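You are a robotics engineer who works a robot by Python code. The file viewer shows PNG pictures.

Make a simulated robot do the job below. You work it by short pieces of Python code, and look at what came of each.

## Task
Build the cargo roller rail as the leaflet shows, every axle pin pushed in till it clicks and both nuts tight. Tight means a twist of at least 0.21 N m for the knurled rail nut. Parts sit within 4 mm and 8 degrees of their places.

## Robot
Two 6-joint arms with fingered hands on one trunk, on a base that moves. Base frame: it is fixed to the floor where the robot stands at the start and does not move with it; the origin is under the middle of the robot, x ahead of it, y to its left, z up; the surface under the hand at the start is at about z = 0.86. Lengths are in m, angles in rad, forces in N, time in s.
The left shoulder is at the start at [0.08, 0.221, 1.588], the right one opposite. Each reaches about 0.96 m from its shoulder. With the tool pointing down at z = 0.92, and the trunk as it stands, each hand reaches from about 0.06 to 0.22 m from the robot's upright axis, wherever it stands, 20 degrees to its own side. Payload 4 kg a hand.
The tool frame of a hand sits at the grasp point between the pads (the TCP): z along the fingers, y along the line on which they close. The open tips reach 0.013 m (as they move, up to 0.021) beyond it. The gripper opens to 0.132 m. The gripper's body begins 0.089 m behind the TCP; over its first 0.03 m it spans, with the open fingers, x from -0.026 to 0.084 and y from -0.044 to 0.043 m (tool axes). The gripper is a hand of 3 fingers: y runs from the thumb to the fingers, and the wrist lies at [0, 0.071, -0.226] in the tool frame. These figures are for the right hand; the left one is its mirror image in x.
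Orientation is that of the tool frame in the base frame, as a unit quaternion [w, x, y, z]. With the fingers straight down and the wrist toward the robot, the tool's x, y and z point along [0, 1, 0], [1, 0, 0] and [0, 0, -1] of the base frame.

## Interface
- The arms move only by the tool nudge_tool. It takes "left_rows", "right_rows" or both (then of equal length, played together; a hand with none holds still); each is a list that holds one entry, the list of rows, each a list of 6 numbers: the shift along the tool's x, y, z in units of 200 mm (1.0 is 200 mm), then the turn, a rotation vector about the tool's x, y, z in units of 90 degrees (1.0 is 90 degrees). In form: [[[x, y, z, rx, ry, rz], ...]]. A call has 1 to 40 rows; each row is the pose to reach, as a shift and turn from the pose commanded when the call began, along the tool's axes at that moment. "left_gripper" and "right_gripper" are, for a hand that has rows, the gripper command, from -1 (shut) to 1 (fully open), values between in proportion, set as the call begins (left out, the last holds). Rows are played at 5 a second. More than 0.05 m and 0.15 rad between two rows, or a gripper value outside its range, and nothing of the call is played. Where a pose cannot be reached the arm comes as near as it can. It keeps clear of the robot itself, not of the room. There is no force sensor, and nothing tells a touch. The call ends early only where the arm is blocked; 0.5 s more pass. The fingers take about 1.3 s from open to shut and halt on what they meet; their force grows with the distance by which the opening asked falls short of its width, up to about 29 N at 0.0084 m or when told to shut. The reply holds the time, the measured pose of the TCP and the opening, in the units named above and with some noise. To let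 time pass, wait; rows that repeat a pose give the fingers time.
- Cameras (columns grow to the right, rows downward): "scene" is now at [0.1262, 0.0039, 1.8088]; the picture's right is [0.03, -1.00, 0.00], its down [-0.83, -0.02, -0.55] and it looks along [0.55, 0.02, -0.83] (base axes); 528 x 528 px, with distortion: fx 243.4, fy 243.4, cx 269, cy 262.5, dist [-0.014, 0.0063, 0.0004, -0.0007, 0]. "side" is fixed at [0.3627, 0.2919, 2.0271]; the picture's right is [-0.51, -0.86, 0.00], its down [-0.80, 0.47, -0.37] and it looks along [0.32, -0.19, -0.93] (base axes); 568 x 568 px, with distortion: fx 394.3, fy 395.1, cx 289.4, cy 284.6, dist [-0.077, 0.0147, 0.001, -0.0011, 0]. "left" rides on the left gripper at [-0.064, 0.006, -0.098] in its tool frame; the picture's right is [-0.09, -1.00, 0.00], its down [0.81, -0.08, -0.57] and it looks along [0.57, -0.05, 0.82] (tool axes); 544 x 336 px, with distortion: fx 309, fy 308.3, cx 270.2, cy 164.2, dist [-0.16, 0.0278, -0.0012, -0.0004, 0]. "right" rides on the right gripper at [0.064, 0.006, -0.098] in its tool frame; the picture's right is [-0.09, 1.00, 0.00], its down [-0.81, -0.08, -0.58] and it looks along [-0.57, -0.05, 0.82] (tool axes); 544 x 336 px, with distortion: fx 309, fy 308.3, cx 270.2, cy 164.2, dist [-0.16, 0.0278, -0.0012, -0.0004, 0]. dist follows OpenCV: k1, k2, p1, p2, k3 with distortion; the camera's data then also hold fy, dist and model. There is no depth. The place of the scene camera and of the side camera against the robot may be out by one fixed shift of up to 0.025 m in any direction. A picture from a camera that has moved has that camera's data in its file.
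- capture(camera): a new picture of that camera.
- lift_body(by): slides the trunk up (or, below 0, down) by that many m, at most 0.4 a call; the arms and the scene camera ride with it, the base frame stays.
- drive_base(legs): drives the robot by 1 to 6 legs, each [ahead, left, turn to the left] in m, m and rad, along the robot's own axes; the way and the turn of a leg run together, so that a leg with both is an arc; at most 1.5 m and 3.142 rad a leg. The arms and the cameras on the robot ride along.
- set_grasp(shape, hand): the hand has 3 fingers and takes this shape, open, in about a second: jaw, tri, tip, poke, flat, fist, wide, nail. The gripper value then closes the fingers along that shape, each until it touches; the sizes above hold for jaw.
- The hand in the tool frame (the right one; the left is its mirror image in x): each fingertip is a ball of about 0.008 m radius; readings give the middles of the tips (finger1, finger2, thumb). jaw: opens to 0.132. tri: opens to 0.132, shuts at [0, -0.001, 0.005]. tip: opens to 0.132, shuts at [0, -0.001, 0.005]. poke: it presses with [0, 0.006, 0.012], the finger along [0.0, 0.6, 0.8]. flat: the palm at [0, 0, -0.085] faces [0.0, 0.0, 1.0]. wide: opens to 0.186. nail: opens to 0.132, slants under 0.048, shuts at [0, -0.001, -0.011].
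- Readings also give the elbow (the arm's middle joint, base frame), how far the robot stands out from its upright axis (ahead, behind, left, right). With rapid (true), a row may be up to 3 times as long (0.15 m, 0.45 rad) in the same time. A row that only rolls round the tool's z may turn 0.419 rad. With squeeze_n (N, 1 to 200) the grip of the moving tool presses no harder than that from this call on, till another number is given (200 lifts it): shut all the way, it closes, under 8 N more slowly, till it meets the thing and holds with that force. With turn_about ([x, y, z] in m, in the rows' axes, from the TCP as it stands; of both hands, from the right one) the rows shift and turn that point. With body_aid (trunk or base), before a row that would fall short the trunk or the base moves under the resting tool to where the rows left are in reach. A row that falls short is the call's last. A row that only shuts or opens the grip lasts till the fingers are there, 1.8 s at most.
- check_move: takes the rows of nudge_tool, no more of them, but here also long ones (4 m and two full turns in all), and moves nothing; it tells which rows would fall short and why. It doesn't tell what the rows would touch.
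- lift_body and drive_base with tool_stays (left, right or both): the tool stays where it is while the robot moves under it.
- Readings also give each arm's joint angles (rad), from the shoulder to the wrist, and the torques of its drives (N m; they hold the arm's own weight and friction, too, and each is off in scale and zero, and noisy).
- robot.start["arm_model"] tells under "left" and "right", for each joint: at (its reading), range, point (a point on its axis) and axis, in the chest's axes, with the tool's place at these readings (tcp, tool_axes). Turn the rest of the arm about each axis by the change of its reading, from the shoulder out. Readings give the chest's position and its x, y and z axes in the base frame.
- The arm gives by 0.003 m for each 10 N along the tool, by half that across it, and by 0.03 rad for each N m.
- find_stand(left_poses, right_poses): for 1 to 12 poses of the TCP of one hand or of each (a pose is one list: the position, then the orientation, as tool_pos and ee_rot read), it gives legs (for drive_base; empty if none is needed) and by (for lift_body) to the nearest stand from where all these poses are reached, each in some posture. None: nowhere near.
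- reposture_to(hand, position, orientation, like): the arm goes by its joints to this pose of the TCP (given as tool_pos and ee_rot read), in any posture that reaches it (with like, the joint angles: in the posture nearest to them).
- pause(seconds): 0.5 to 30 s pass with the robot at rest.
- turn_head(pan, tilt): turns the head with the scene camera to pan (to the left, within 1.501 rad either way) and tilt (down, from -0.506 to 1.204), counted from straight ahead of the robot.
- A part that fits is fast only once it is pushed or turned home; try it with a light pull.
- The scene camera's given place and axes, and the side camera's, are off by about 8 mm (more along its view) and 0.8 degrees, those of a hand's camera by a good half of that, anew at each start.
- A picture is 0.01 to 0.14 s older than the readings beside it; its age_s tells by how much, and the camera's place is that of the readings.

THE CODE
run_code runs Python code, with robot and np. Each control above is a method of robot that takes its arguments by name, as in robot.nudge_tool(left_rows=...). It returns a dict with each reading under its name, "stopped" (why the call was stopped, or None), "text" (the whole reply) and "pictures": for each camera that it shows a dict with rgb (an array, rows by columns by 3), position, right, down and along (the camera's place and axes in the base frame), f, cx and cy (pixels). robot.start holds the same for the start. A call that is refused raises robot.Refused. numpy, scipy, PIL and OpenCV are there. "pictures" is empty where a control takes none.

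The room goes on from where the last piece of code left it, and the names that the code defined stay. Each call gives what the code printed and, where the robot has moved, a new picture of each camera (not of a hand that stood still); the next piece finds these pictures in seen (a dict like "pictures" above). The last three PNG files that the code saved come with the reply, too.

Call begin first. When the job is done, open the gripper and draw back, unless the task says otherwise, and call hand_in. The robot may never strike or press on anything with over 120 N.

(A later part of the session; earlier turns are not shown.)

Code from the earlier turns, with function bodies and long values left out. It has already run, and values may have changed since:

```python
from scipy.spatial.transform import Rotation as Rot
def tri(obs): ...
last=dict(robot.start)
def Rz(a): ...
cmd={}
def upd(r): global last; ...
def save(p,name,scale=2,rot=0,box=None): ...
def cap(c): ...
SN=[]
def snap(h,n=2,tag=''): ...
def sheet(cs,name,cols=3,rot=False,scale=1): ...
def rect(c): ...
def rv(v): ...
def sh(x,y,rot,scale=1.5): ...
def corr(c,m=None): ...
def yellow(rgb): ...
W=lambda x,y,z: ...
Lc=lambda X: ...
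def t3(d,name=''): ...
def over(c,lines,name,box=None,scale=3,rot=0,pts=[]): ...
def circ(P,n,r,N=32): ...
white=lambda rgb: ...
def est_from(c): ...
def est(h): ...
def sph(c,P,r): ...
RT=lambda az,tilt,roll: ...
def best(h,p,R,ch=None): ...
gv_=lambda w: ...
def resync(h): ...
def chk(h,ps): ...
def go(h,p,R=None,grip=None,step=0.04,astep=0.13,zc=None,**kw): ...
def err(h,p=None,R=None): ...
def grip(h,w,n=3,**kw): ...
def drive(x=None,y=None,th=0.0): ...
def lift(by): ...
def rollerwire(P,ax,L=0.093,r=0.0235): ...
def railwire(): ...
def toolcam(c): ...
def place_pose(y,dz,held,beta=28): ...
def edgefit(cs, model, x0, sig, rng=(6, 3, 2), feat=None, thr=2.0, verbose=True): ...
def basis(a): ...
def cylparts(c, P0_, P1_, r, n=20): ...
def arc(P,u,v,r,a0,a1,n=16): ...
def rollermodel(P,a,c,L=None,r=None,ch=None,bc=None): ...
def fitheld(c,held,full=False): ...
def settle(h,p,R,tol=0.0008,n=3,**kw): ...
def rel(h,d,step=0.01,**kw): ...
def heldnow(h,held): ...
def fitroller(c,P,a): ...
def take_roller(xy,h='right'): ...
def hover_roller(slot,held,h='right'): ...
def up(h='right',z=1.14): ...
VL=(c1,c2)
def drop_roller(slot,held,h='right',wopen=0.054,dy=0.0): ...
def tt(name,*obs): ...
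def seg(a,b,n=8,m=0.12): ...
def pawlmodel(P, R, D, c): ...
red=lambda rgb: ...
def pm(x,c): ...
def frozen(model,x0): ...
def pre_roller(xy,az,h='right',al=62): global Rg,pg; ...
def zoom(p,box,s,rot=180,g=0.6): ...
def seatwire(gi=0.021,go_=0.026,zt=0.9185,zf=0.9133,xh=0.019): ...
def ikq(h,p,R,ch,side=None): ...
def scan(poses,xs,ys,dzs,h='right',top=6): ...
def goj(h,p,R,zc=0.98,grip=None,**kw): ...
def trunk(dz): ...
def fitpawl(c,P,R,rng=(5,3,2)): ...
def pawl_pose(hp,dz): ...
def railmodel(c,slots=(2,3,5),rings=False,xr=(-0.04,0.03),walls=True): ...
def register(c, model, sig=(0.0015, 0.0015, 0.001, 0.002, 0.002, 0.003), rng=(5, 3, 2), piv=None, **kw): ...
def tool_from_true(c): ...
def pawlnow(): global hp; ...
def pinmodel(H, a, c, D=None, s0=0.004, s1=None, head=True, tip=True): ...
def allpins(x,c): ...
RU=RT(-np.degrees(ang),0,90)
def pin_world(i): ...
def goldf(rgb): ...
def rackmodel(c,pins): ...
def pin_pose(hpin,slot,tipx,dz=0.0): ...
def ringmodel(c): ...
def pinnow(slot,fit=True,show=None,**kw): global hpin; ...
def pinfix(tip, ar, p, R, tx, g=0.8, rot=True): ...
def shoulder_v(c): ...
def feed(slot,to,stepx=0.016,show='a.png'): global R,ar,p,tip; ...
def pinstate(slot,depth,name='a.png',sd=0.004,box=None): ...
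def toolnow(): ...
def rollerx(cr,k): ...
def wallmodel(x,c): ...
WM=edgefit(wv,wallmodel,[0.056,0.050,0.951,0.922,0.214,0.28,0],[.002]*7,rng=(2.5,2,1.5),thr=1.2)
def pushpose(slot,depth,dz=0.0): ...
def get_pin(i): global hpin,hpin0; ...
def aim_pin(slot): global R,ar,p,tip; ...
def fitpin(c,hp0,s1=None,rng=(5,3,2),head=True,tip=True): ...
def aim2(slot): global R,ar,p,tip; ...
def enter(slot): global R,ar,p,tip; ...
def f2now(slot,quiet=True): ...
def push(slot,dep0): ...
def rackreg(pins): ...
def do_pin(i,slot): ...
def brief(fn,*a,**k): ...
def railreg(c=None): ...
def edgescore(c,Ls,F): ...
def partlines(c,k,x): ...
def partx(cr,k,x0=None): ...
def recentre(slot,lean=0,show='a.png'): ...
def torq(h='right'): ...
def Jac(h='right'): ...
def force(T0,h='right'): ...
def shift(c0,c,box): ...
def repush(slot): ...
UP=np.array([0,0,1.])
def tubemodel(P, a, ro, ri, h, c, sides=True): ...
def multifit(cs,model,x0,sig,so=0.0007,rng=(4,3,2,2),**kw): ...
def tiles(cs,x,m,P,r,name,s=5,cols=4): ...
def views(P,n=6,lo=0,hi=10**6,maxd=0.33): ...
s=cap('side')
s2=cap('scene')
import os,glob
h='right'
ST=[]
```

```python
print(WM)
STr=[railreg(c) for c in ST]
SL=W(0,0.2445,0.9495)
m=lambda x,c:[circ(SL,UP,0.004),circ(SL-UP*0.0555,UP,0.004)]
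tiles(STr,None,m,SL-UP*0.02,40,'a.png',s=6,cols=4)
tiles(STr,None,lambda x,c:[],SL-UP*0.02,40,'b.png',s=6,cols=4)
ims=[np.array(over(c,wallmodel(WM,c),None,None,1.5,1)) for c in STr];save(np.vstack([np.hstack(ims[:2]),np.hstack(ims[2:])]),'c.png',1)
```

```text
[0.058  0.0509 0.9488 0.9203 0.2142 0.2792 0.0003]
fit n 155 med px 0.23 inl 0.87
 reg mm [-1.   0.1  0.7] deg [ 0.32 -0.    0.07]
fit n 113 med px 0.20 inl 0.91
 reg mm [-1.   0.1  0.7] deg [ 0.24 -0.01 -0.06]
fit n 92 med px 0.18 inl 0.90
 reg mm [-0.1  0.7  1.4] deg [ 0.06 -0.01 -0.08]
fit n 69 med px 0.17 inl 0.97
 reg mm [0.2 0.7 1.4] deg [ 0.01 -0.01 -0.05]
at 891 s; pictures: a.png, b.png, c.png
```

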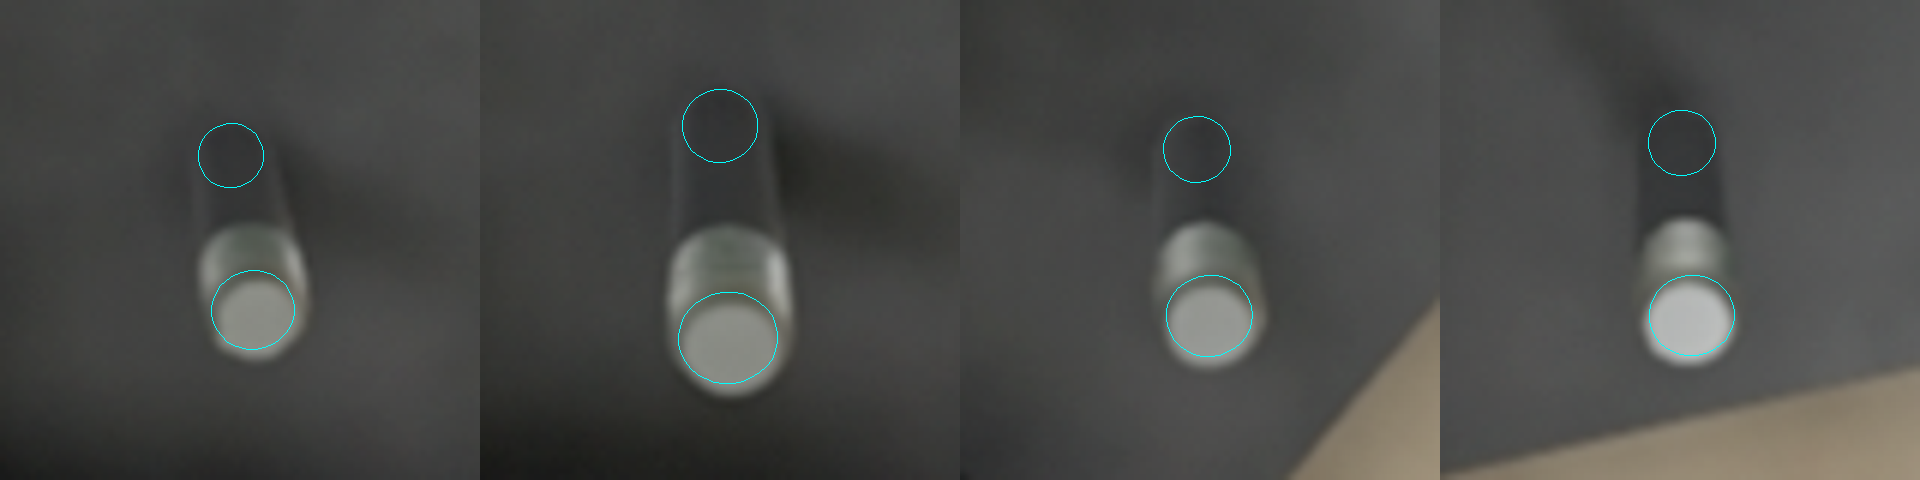

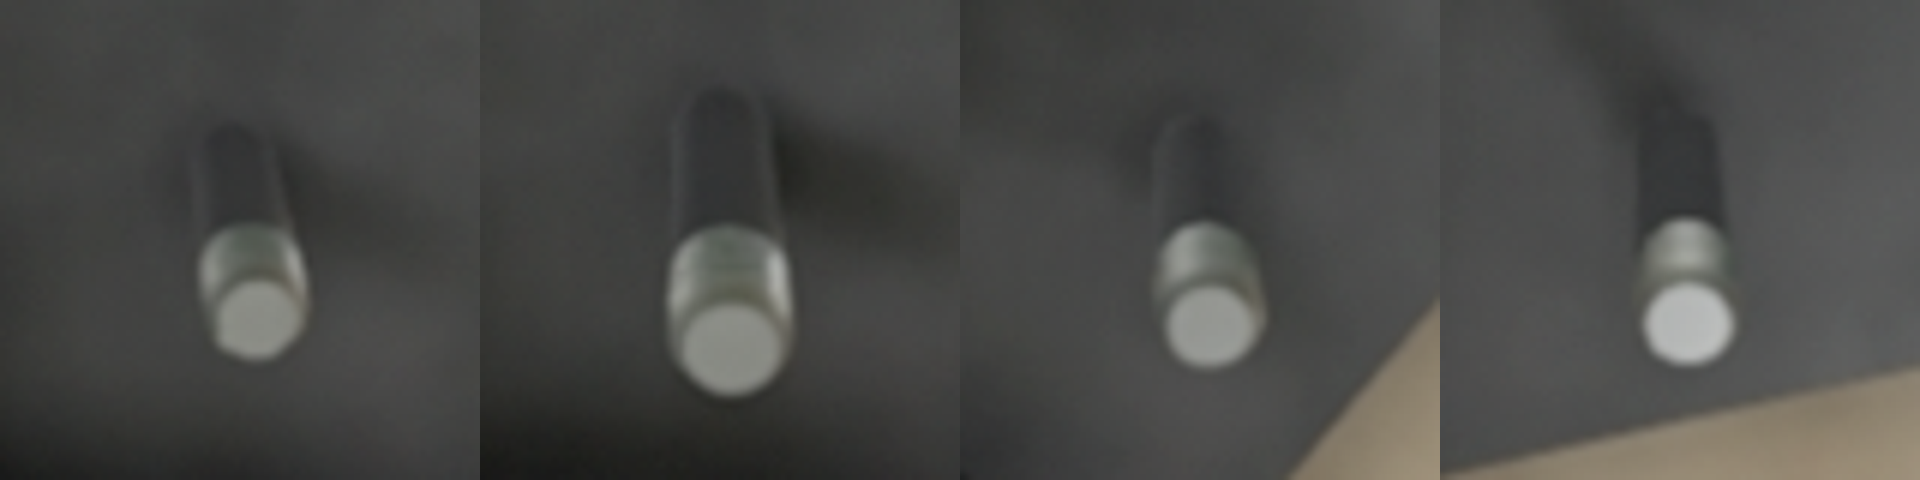

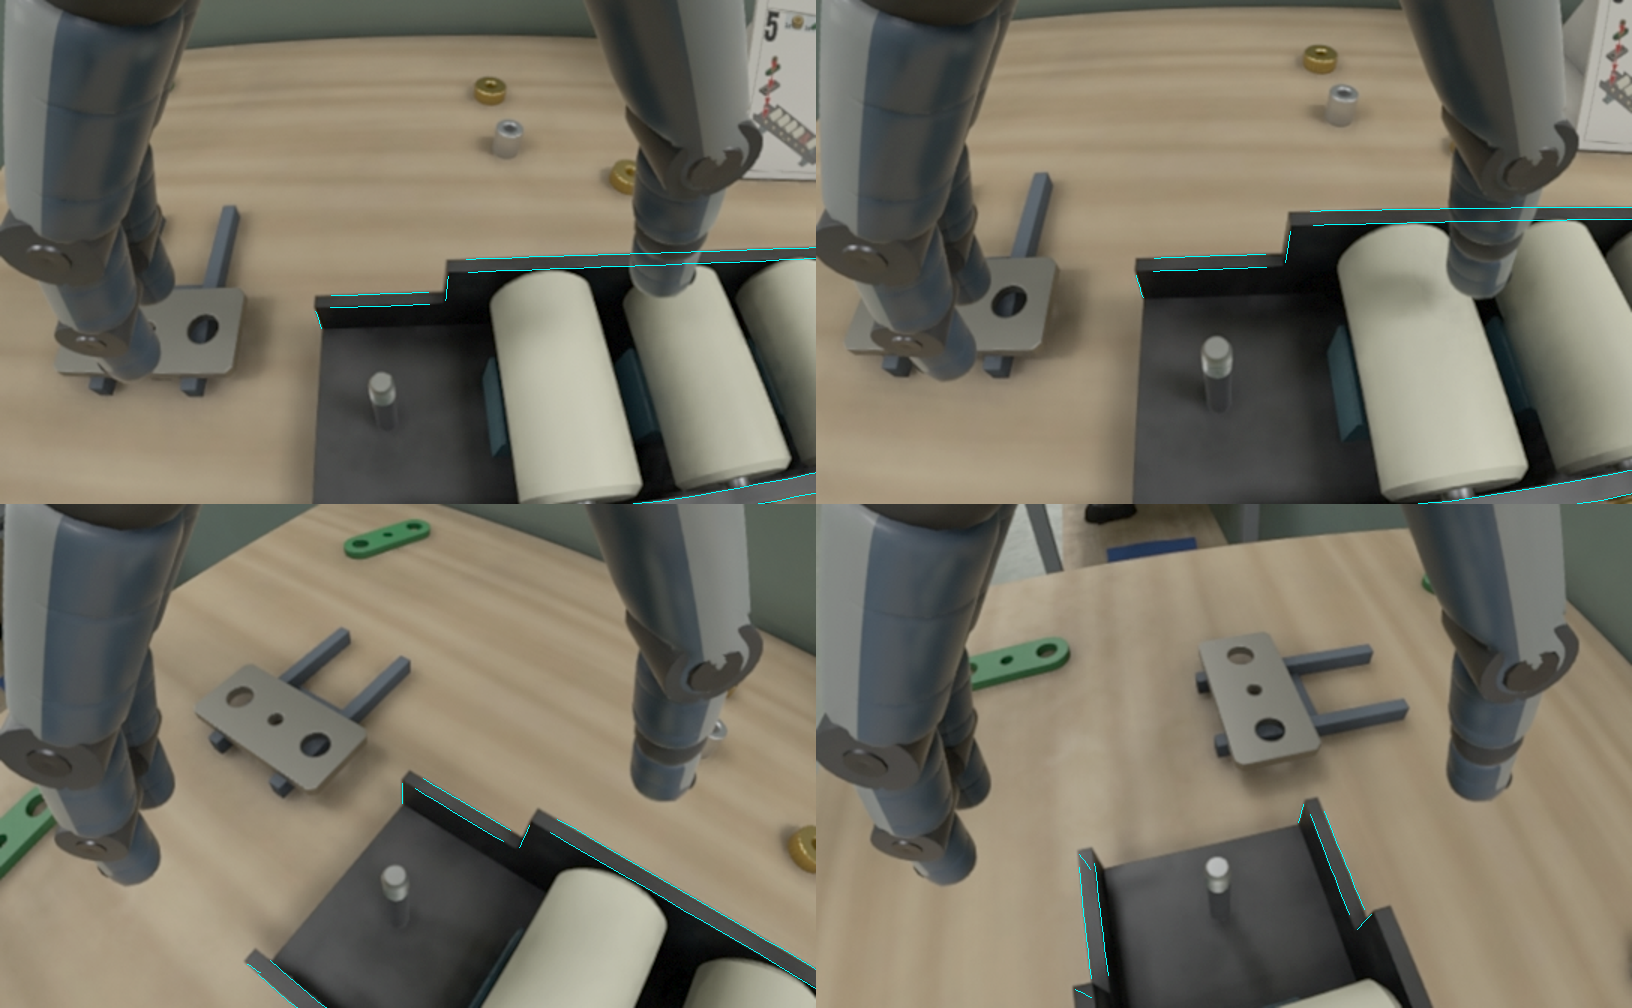

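```python
ex=np.array([1.,0,0]);ey=np.array([0,1.,0])
def studm(x,c): return [arc(x[:3],ex,ey,x[3],0,345,24)]
x=edgefit(STr,studm,np.r_[SL+[0,0,0.001],0.0042],[.002,.002,.003,.001],rng=(2,2,1.5))
print(Lc(x[:3]),x[3]);SLf=x.copy()
tiles(STr,x,studm,x[:3],20,'a.png',s=10,cols=4)
def rrect(P,u,v,a,b,r,n=10):
    L=[]
    for s in(1,-1):
        L.append(seg(P+s*b*v-(a-r)*u,P+s*b*v+(a-r)*u,2*n,0.02));L.append(seg(P+s*a*u-(b-r)*v,P+s*a*u+(b-r)*v,n,0.02))
    return L
def platem(x,c):
    P=x[:3];u=Rz(x[3])@ex;v=Rz(x[3])@ey;a,b,r0,r1,d=x[4:9]
    L=[arc(P,u,v,r0,0,340,18),arc(P+d*u,u,v,r1,0,345,24),arc(P-d*u,u,v,r1,0,345,24)]
    for s in(1,-1):
        for n,t,hw,hl in((v,u,b,a),(u,v,a,b)):
            Q=P+s*hw*n
            if (c['position']-Q)@(s*n)<0: L.append(seg(Q-(hl-0.007)*t,Q+(hl-0.007)*t,20,0.02))
    return L
cs=[STr[2],STr[3],corr(VL[0]),corr(VL[1])]
Ph=tri(cs[:2],[sh(276,719-504,1)if 0 else (543-276/1.5,335-(719-504)/1.5),(543-(1254-816)/1.5,335-(690-504)/1.5)]);print(Ph)
```

```text
fit n 98 med px 0.06 inl 0.97
[0.0005 0.2448 0.9508] 0.0038800407661239975
Traceback (most recent call last):
  File "code99", line 21, in <module>
    Ph=tri(cs[:2],[sh(276,719-504,1)if 0 else (543-276/1.5,335-(719-504)/1.5),(543-(1254-816)/1.5,335-(690-504)/1.5)]);print(Ph)
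TypeError: tri() takes 1 positional argument but 2 were given
at 891 s; pictures: a.png
```

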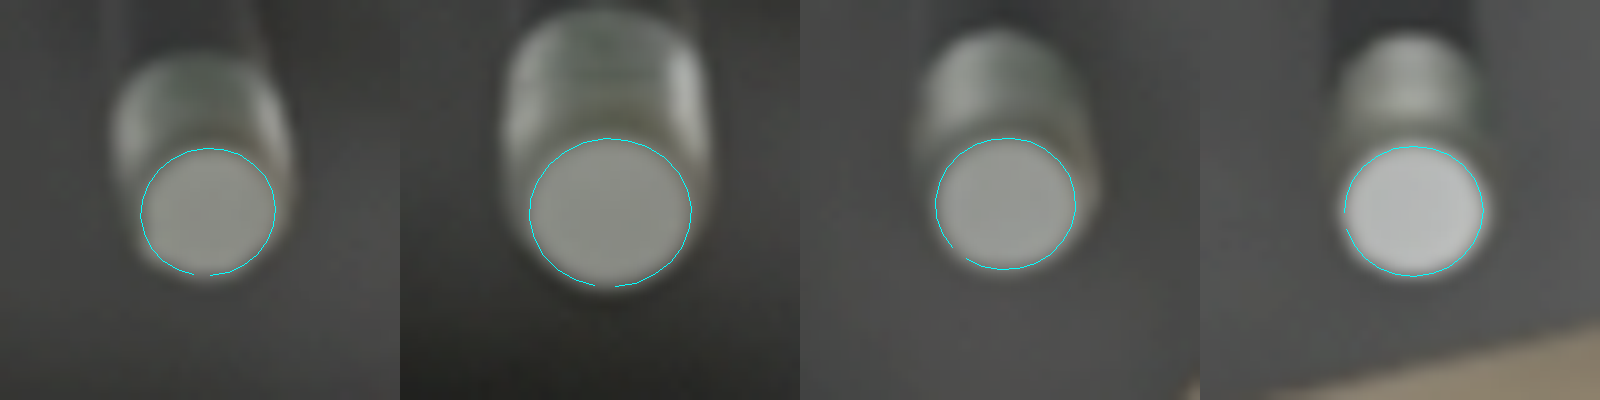

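```python
SL=SLf[:3].copy()
Ph=tri([(cs[0],(543-276/1.5,335-(719-504)/1.5)),(cs[1],(543-(1254-816)/1.5,335-(690-504)/1.5)),(cs[2],(673/2,175/2)),(cs[3],(477/2,(953-672)/2))]);print(Ph)
Ph=np.array(Ph[0] if isinstance(Ph,tuple) else Ph)
x,m=multifit(cs,platem,np.r_[Ph,90,0.058,0.026,0.0056,0.010,0.036],[.002,.002,.002,3,.003,.003,.001,.002,.003],rng=(5,3,2,2))
print(np.round(x,4));PLf=x[:9].copy()
tiles(cs,x,m,x[:3],75,'a.png',s=3,cols=4)
```

```text
(array([0.8101, 0.427 , 0.88  ]), [array([ 2.2, -1.7]), array([ 2. , -0.1]), array([ 0.5, -2.2]), array([ 1.4, -1.8])])
fit n 482 med px 0.04 inl 0.99
[ 0.8083  0.4285  0.8789 87.9471  0.059   0.0286  0.0053  0.01    0.0367  0.0051 -0.     -0.0003  0.0045  0.0003 -0.0005 -0.0004 -0.001   0.001  -0.
  0.0003  0.0037]
at 891 s; pictures: a.png
```

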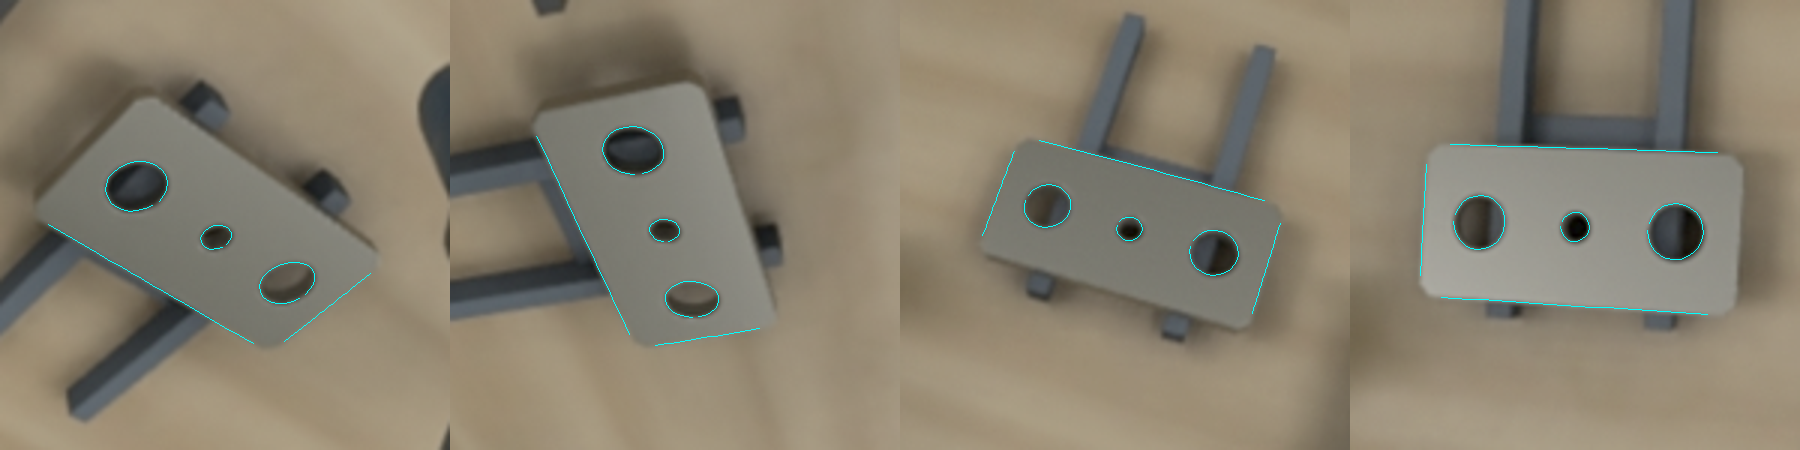

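```python
PLf[0]+=0.0047
RV=lambda y:RT(0,0,y)
SP=np.array([0.618,0.0407,0.8858])
print('pick');scan([(SP+[0,0,-0.003],RV(88)),(SP+[0,0,0.13],RV(88))],[-0.05,0,0.05,0.1],[0.3,0.42,0.5,0.55],[-0.05,-0.1])
print('both');scan([(SP+[0,0,-0.003],RV(88)),(SP+[0,0,0.13],RV(88)),(SL+[0,0,0.06],RV(88)),(SL+[0,0,-0.035],RV(88))],[0,0.05,0.1],[0.42,0.5,0.55],[-0.05,-0.1])
```

```text
pick
(np.float64(0.5), 0.05, 0.55, -0.05, 'elbow z 1.22', [0.41, 0.52, 0.0, 0.8, -0.72, -1.14, -1.7])
(np.float64(0.5), 0.1, 0.55, -0.05, 'elbow z 1.19', [0.45, 0.34, 0.0, 1.07, -0.69, -1.19, -1.8])
(np.float64(0.45), 0.05, 0.5, -0.05, 'elbow z 1.21', [0.33, 0.44, 0.0, 0.92, -0.71, -1.23, -1.66])
(np.float64(0.43), 0.1, 0.5, -0.05, 'elbow z 1.19', [0.36, 0.28, 0.0, 1.17, -0.69, -1.27, -1.74])
(np.float64(0.42), 0.05, 0.55, -0.1, 'elbow z 1.17', [0.41, 0.46, 0.0, 1.04, -0.68, -1.28, -1.82])
(np.float64(0.41), 0, 0.55, -0.1, 'elbow z 1.20', [0.38, 0.65, 0.0, 0.71, -0.71, -1.2, -1.71])

both
(np.float64(0.31), 0.1, 0.55, -0.05, 'elbow z 1.19', [0.45, 0.34, 0.0, 1.07, -0.69, -1.19, -1.8])
(np.float64(0.26), 0.1, 0.5, -0.05, 'elbow z 1.19', [0.36, 0.28, 0.0, 1.17, -0.69, -1.27, -1.74])
(np.float64(0.2), 0.1, 0.55, -0.1, 'elbow z 1.14', [0.45, 0.31, 0.0, 1.26, -0.65, -1.31, -1.91])
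(np.float64(0.19), 0.05, 0.55, -0.1, 'elbow z 1.17', [0.41, 0.46, 0.0, 1.04, -0.68, -1.28, -1.82])
(np.float64(0.18), 0.1, 0.42, -0.05, 'elbow z 1.18', [0.19, 0.21, 0.0, 1.26, -0.7, -1.4, -1.63])
(np.float64(0.15), 0.1, 0.5, -0.1, 'elbow z 1.13', [0.36, 0.26, 0.0, 1.35, -0.67, -1.39, -1.85])
at 891 s; pictures: none, as the robot has not moved
```

```python
go(h,W(0,0.2445,1.05),RV(100))
drive(0.095,0.54)
go(h,np.r_[SP[:2],1.05],RV(88),grip=gv_(0.06),zc=0.99)
go(h,np.r_[SP[:2],0.93],RV(88));upd(robot.pause(seconds=0.5));err(h)
c1=snap(h,3)
go(h,np.r_[SP[:2],0.93],RV(60));upd(robot.pause(seconds=0.5));c2=snap(h,3)
go(h,np.r_[SP[:2],0.93],RV(120));upd(robot.pause(seconds=0.5));c3=snap(h,3)
cs=[corr(c) for c in(c1,c2,c3)]
tm=lambda x,c:tubemodel(x[:3],UP,x[3],x[4],x[5],c)
tiles(cs,np.r_[SP,0.011,0.006,0.025],tm,SP-UP*0.01,50,'a.png',s=5,cols=3)
```

```text
drive None [0.0971, 0.5408, -0.033] [0.0989, 0.5384, 1.5377]
right at [0.6191 0.0397 0.929 ] err mm [ 1.1 -1.  -1. ] deg [ 0.07  0.11 -0.09] w 0.0601 q [ 0.4   0.32  0.    1.25 -0.66 -1.32 -1.88]
at 905 s; pictures: scene, right, left, side, a.png
```

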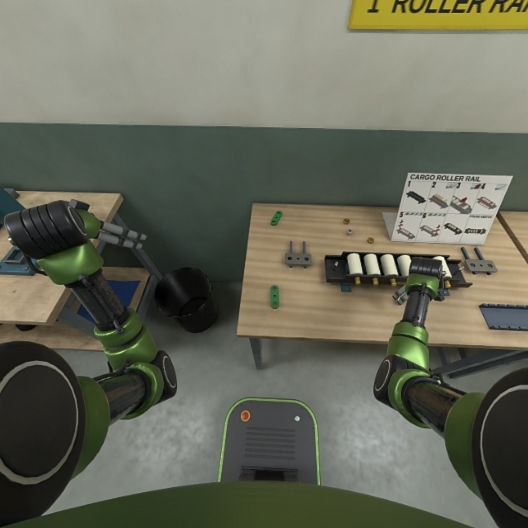

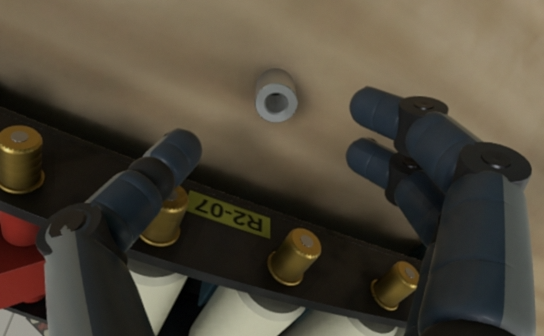

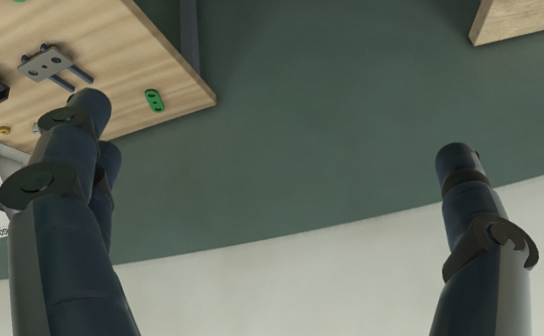

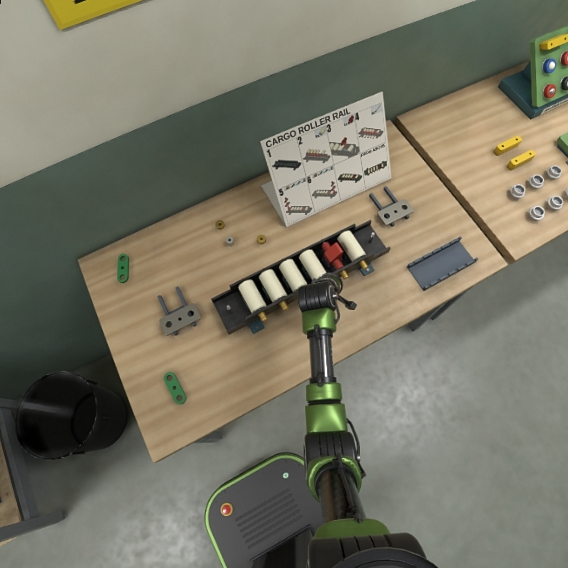

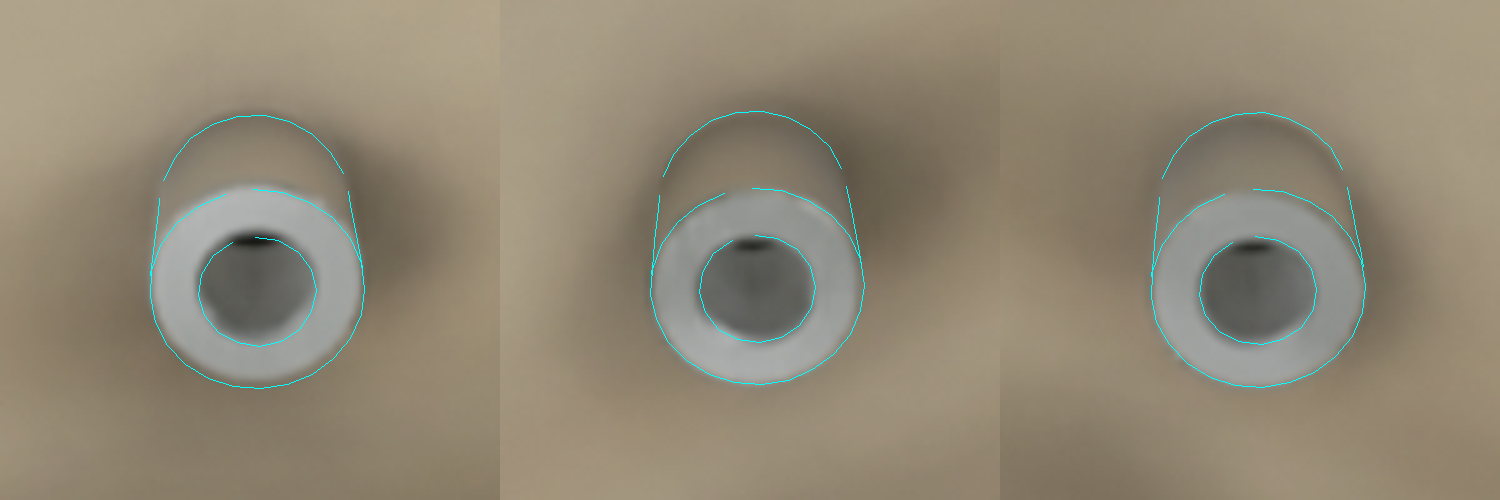

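```python
R=RV(88);p=np.r_[SP[:2],0.8825]-R[:,1]*0.002
go(h,p+[0,0,0.03],R,grip=gv_(0.036));settle(h,p+[0,0,0.03],R)
rel(h,[0,0,-0.03]);settle(h,p,R)
c0=snap(h,3)
print(grip(h,0.0,6,squeeze_n=6));print(grip(h,0.0,3,squeeze_n=15))
c1=snap(h,3);print(last['right_fingertips'])
rel(h,[0,0,0.03],step=0.008)
c2=snap(h,3);print(last['right_fingertips'],last['right_grip_width'])
sheet([c0,c1,c2],'a.png',cols=2,scale=1.7)
```

```text
right at [0.6162 0.0391 0.915 ] err mm [-1.7  0.4  2.5] deg [-0.28  0.24 -0.  ] w 0.0365 q [ 0.4   0.32  0.    1.21 -0.67 -1.28 -1.85]
right at [0.6187 0.0372 0.8816] err mm [ 0.8 -1.5 -0.9] deg [-0.2   0.06 -0.37] w 0.0365 q [ 0.4   0.35  0.    1.07 -0.69 -1.2  -1.77]
0.0149
0.0137
[[0.0118, 0.0155, 0.0054], [-0.0121, 0.0151, 0.0051], [-0.0004, -0.013, 0.0031]]
[[0.0118, 0.0155, 0.0054], [-0.0121, 0.0151, 0.0051], [-0.0004, -0.013, 0.0031]] 0.0137
at 915 s; pictures: scene, right, side, a.png
```

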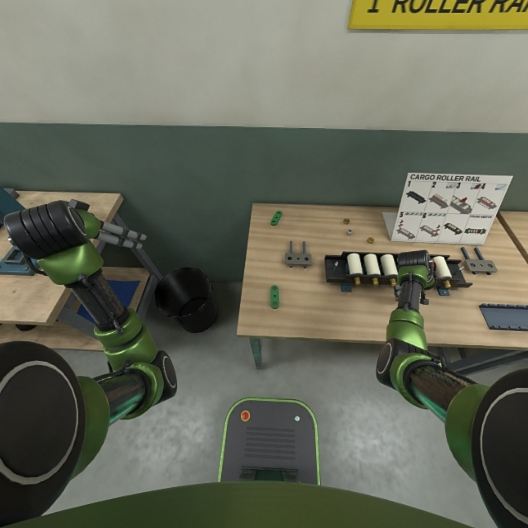

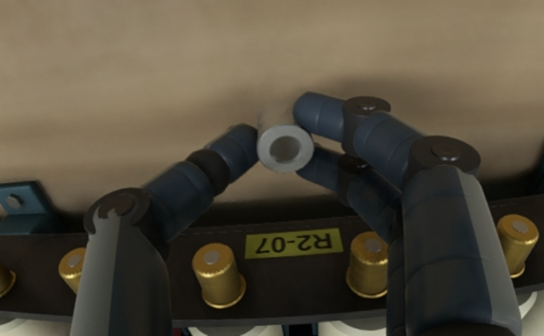

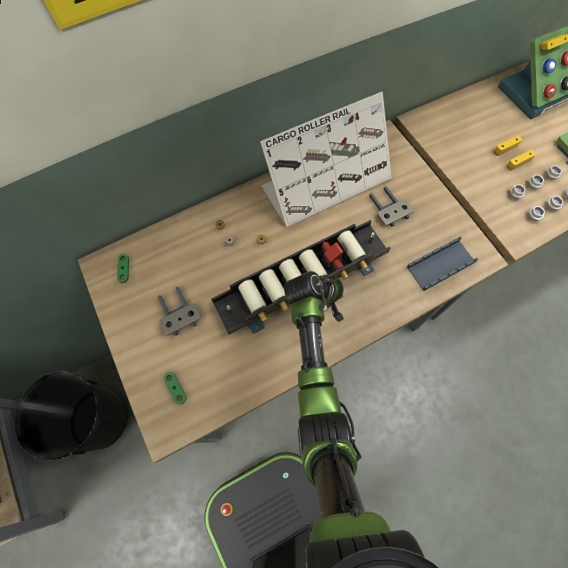

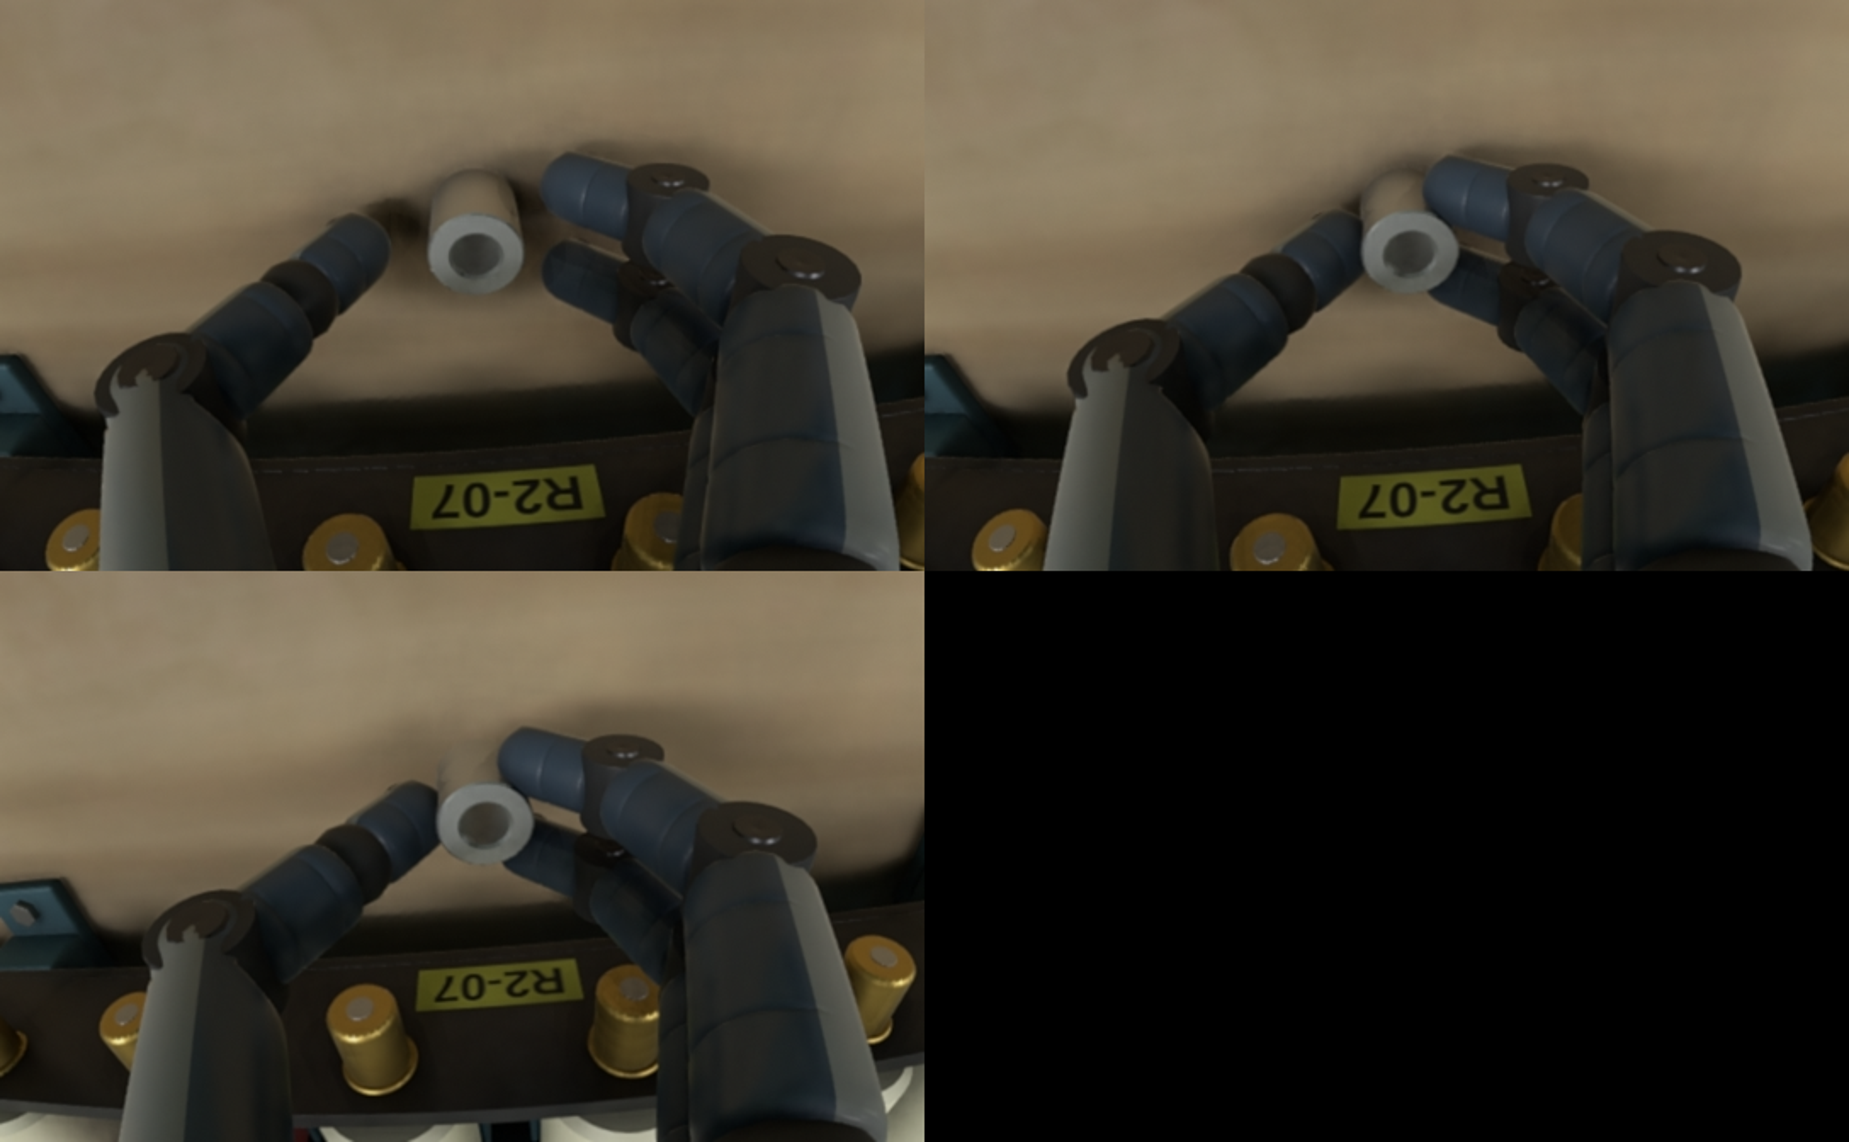

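```python
go(h,np.r_[cmd[h][0][:2],1.02],R,step=0.025)
go(h,np.r_[SL[:2],1.02]-R[:,1]*0.004,R,step=0.03)
go(h,np.r_[SL[:2],0.995]-R[:,1]*0.004,R,step=0.02);upd(robot.pause(seconds=0.5))
c=snap(h,4);tc=toolcam(c)
def axis_t(x): a=np.array([x[3],x[4],-1.]);return a/np.linalg.norm(a)
def heldtube(ro,ri,hh):
    return lambda x,c:tubemodel(x[:3],axis_t(x),ro,ri,hh,c)
# first the spacer size from the standing views
xs,m=multifit(cs,tm,np.r_[SP,0.011,0.006,0.025],[.001,.001,.001,.001,.001,.001],rng=(2,2,1.5));print(np.round(xs,4))
mS=heldtube(xs[3],xs[4],xs[5])
x=edgefit([tc],mS,[0,0.005,-0.004,0,0],[.002,.002,.0007,.05,.05],rng=(3,2,1.5));print(np.round(x,4))
over(tc,mS(x,tc),'a.png',(235,70,335,190),8);over(tc,[],'b.png',(235,70,335,190),8)
```

```text
fit n 192 med px 0.23 inl 0.84
[ 0.6179  0.0406  0.8859  0.0106  0.0061  0.0262 -0.0009  0.0001  0.0003  0.0001 -0.0002 -0.0001  0.0003 -0.     -0.0001]
fit n 56 med px 0.32 inl 0.84
[ 0.0018  0.0037 -0.0062  0.0271  0.0274]
at 921 s; pictures: scene, right, side, a.png, b.png
```

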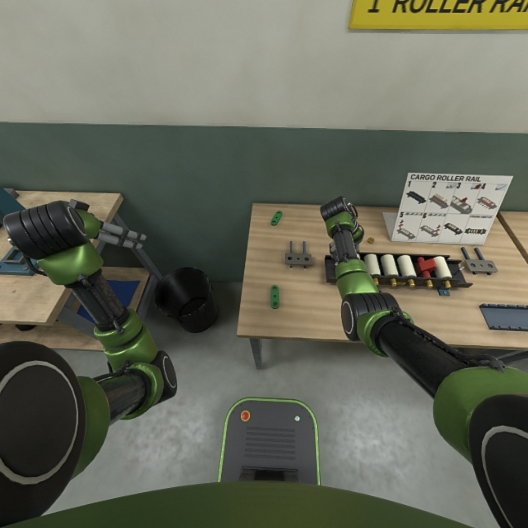

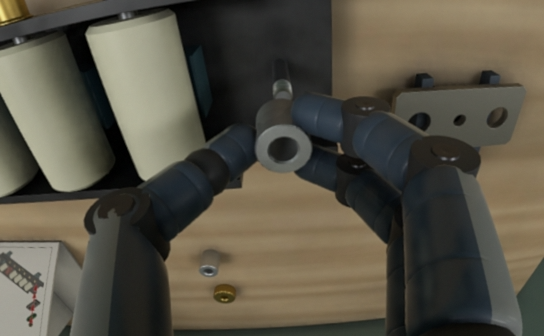

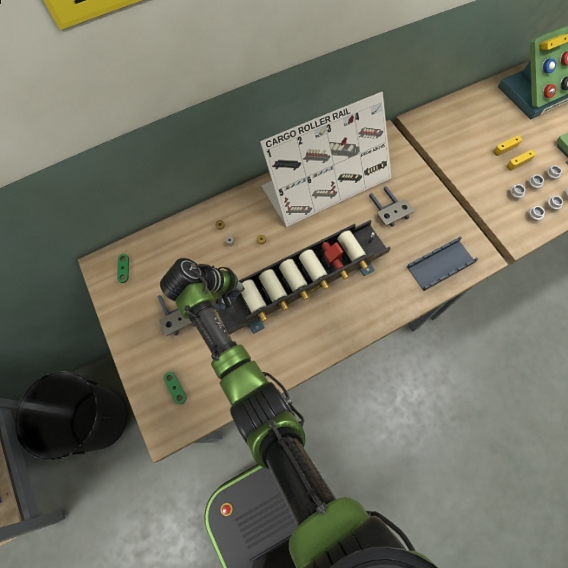

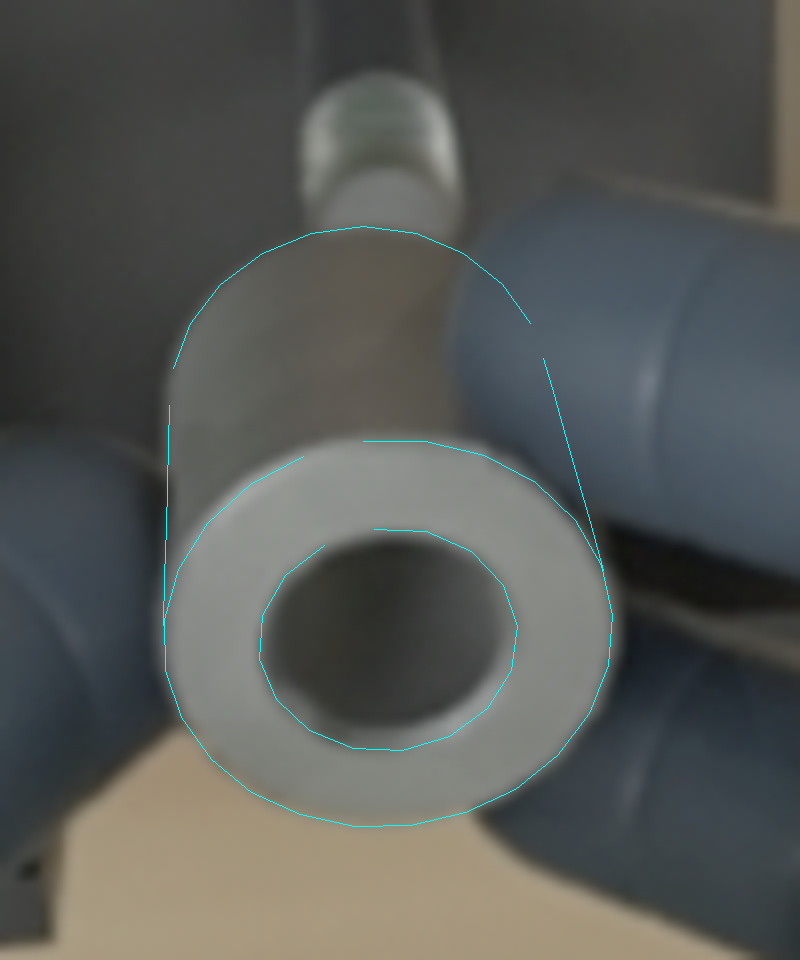

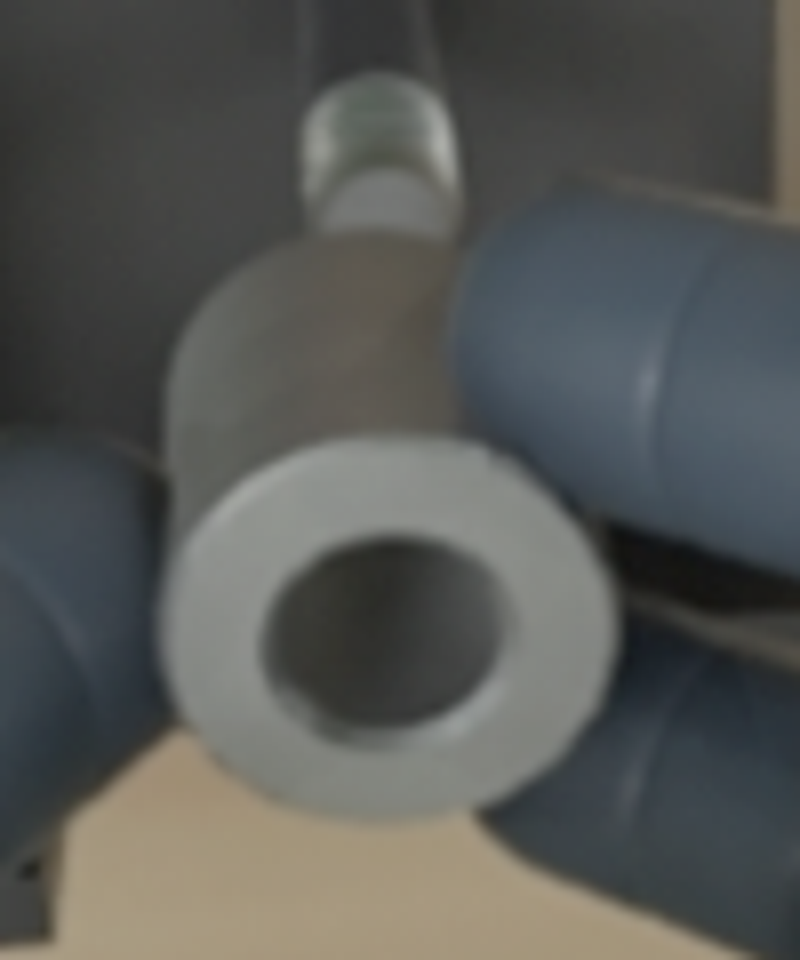

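```python
mS2=lambda x,c:tubemodel(x[:3],axis_t(x),x[5],x[5]-0.0047,x[6],c)
x=edgefit([tc],mS2,[0,0.004,-0.0043,0,0,0.0108,0.0255],[.001,.002,.0003,.03,.05,.0005,.0005],rng=(3,2,1.5));print(np.round(x,4))
Bt=x[:3]-axis_t(x)*x[6];print('bottom',Bt)
def where(n=3):
    c=snap('right',n);cr=brief(railreg,c);p,R=tool_from_true(cr);return p,R,cr
def seek(Pt,target,R=None,n=4,tol=0.0005,wf=None):
    wf=wf or where
    for i in range(n):
        upd(robot.pause(seconds=0.5));p,Rm,cr=wf();e=target-(p+Rm@Pt)
        dR=np.zeros(3) if R is None else Rot.from_matrix(R@Rm.T).as_rotvec()
        print(' seek err mm',np.round(e*1000,1),'deg',np.round(np.degrees(dR),2))
        if (np.linalg.norm(e[:2])<tol and abs(e[2])<0.001 and np.linalg.norm(dR)<0.012) or i==n-1: break
        k=1 if np.linalg.norm(e)>0.004 else 0.8
        Rn=rv(k*dR)@cmd[h][1];go(h,cmd[h][0]+k*e+(cmd[h][1]-Rn)@Pt,Rn,step=0.01)
    return p,Rm,cr
p,Rm,cr=seek(Bt,SL+UP*0.004,R)
over(cr,wallmodel(WM,cr)+[circ(SL,UP,0.004),circ(p+Rm@Bt,UP,0.0108)],'a.png',None,3)
```

```text
fit n 58 med px 0.25 inl 0.86
[ 0.0006  0.0037 -0.0043  0.0103  0.0252  0.0108  0.0256]
bottom [0.0004 0.003  0.0213]

 seek err mm [ -1.3   2.5 -18.4] deg [-0.25  0.01 -0.26]

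 seek err mm [0.5 0.5 0.8] deg [0.53 0.01 0.37]

 seek err mm [0.4 0.2 0.1] deg [ 0.1  -0.01 -0.11]
at 924 s; pictures: scene, right, side, a.png
```

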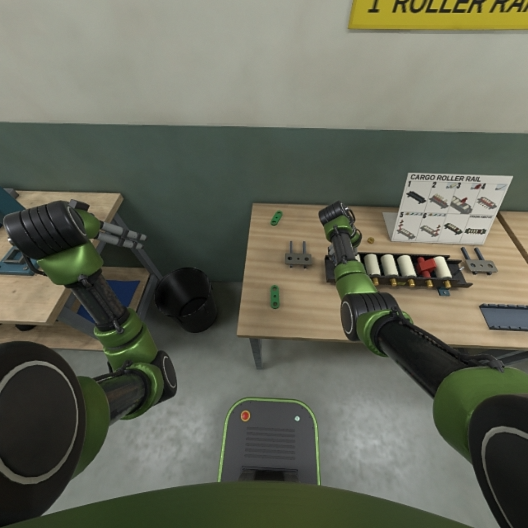

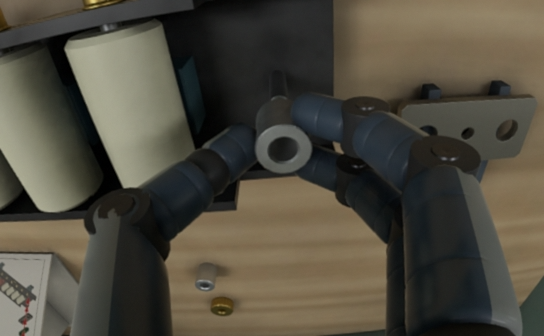

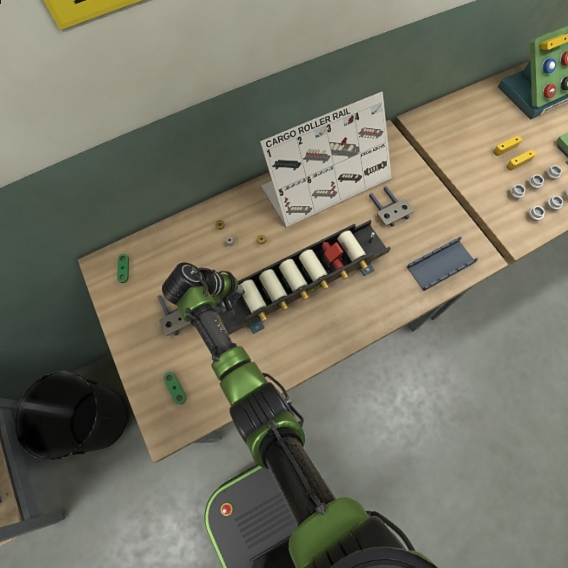

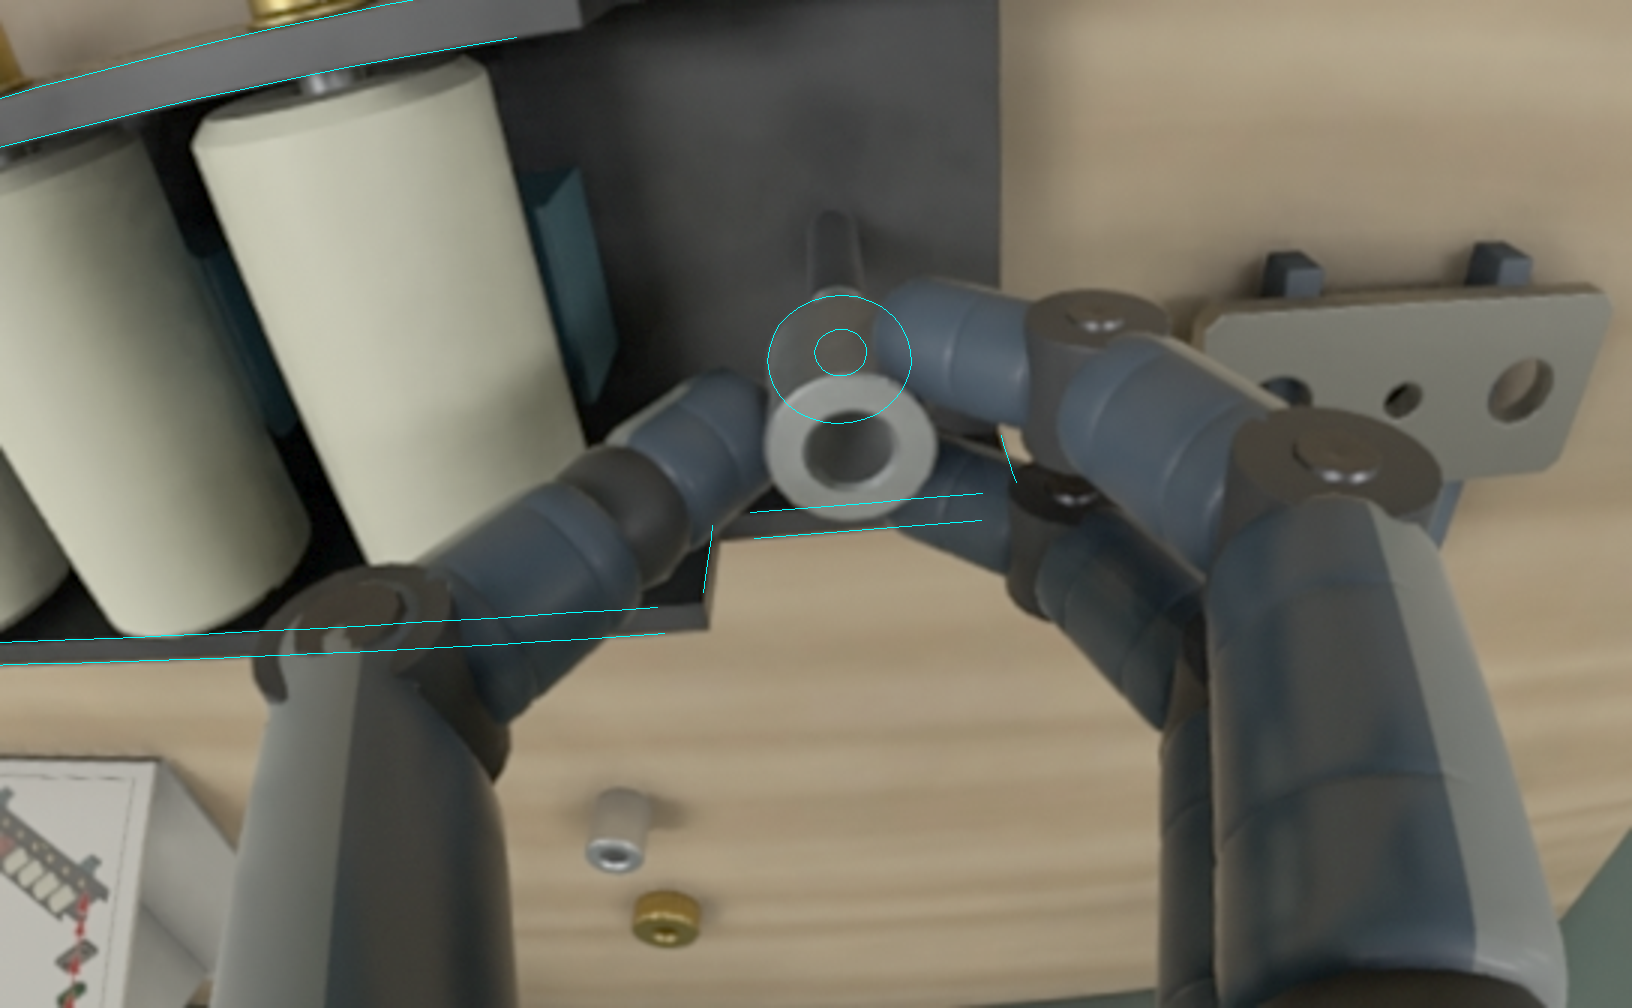

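```python
def descend(steps,box,maxshift=3.0,maxlag=0.0025,c0=None):
    c0=c0 or snap(h,2);e0=est(h)[0]-cmd[h][0];T0=torq();out=[]
    for s in steps:
        rel(h,[0,0,-s],step=0.003);c=snap(h,2);e=est_from(c)[0];lag=e-cmd[h][0]-e0;sft=np.array(shift(c0,c,box))[:2]
        print('z %.4f'%e[2],'lag',np.round(lag*1000,1),'shift',np.round(sft,1),'F',np.round(force(T0),1),'w',last['right_grip_width']);out.append(c)
        if np.linalg.norm(sft)>maxshift or lag[2]>maxlag: print('halt');break
    return out
o=descend([0.003,0.003,0.003,0.004,0.005],(262,128,308,168))
```

```text
z 0.9729 lag [1.7 0.4 0.5] shift [-0.   0.1] F [ 0.3 -0.3 -0.4] w 0.0132
z 0.9705 lag [-0.2  1.6  1.1] shift [-0. -0.] F [ 0.5 -0.4 -0.2] w 0.0132
z 0.9674 lag [1.4 1.  0.9] shift [ 0.  -0.2] F [ 0.2 -0.2 -0.3] w 0.0132
z 0.9649 lag [1.1 1.2 2.4] shift [ 0.  -0.2] F [-0.4 -0.6 -0.5] w 0.0132
z 0.9595 lag [0.4 1.1 2.1] shift [ 0.  -0.1] F [-0.9  0.6 -0.4] w 0.0132
at 927 s; pictures: scene, right, side
```

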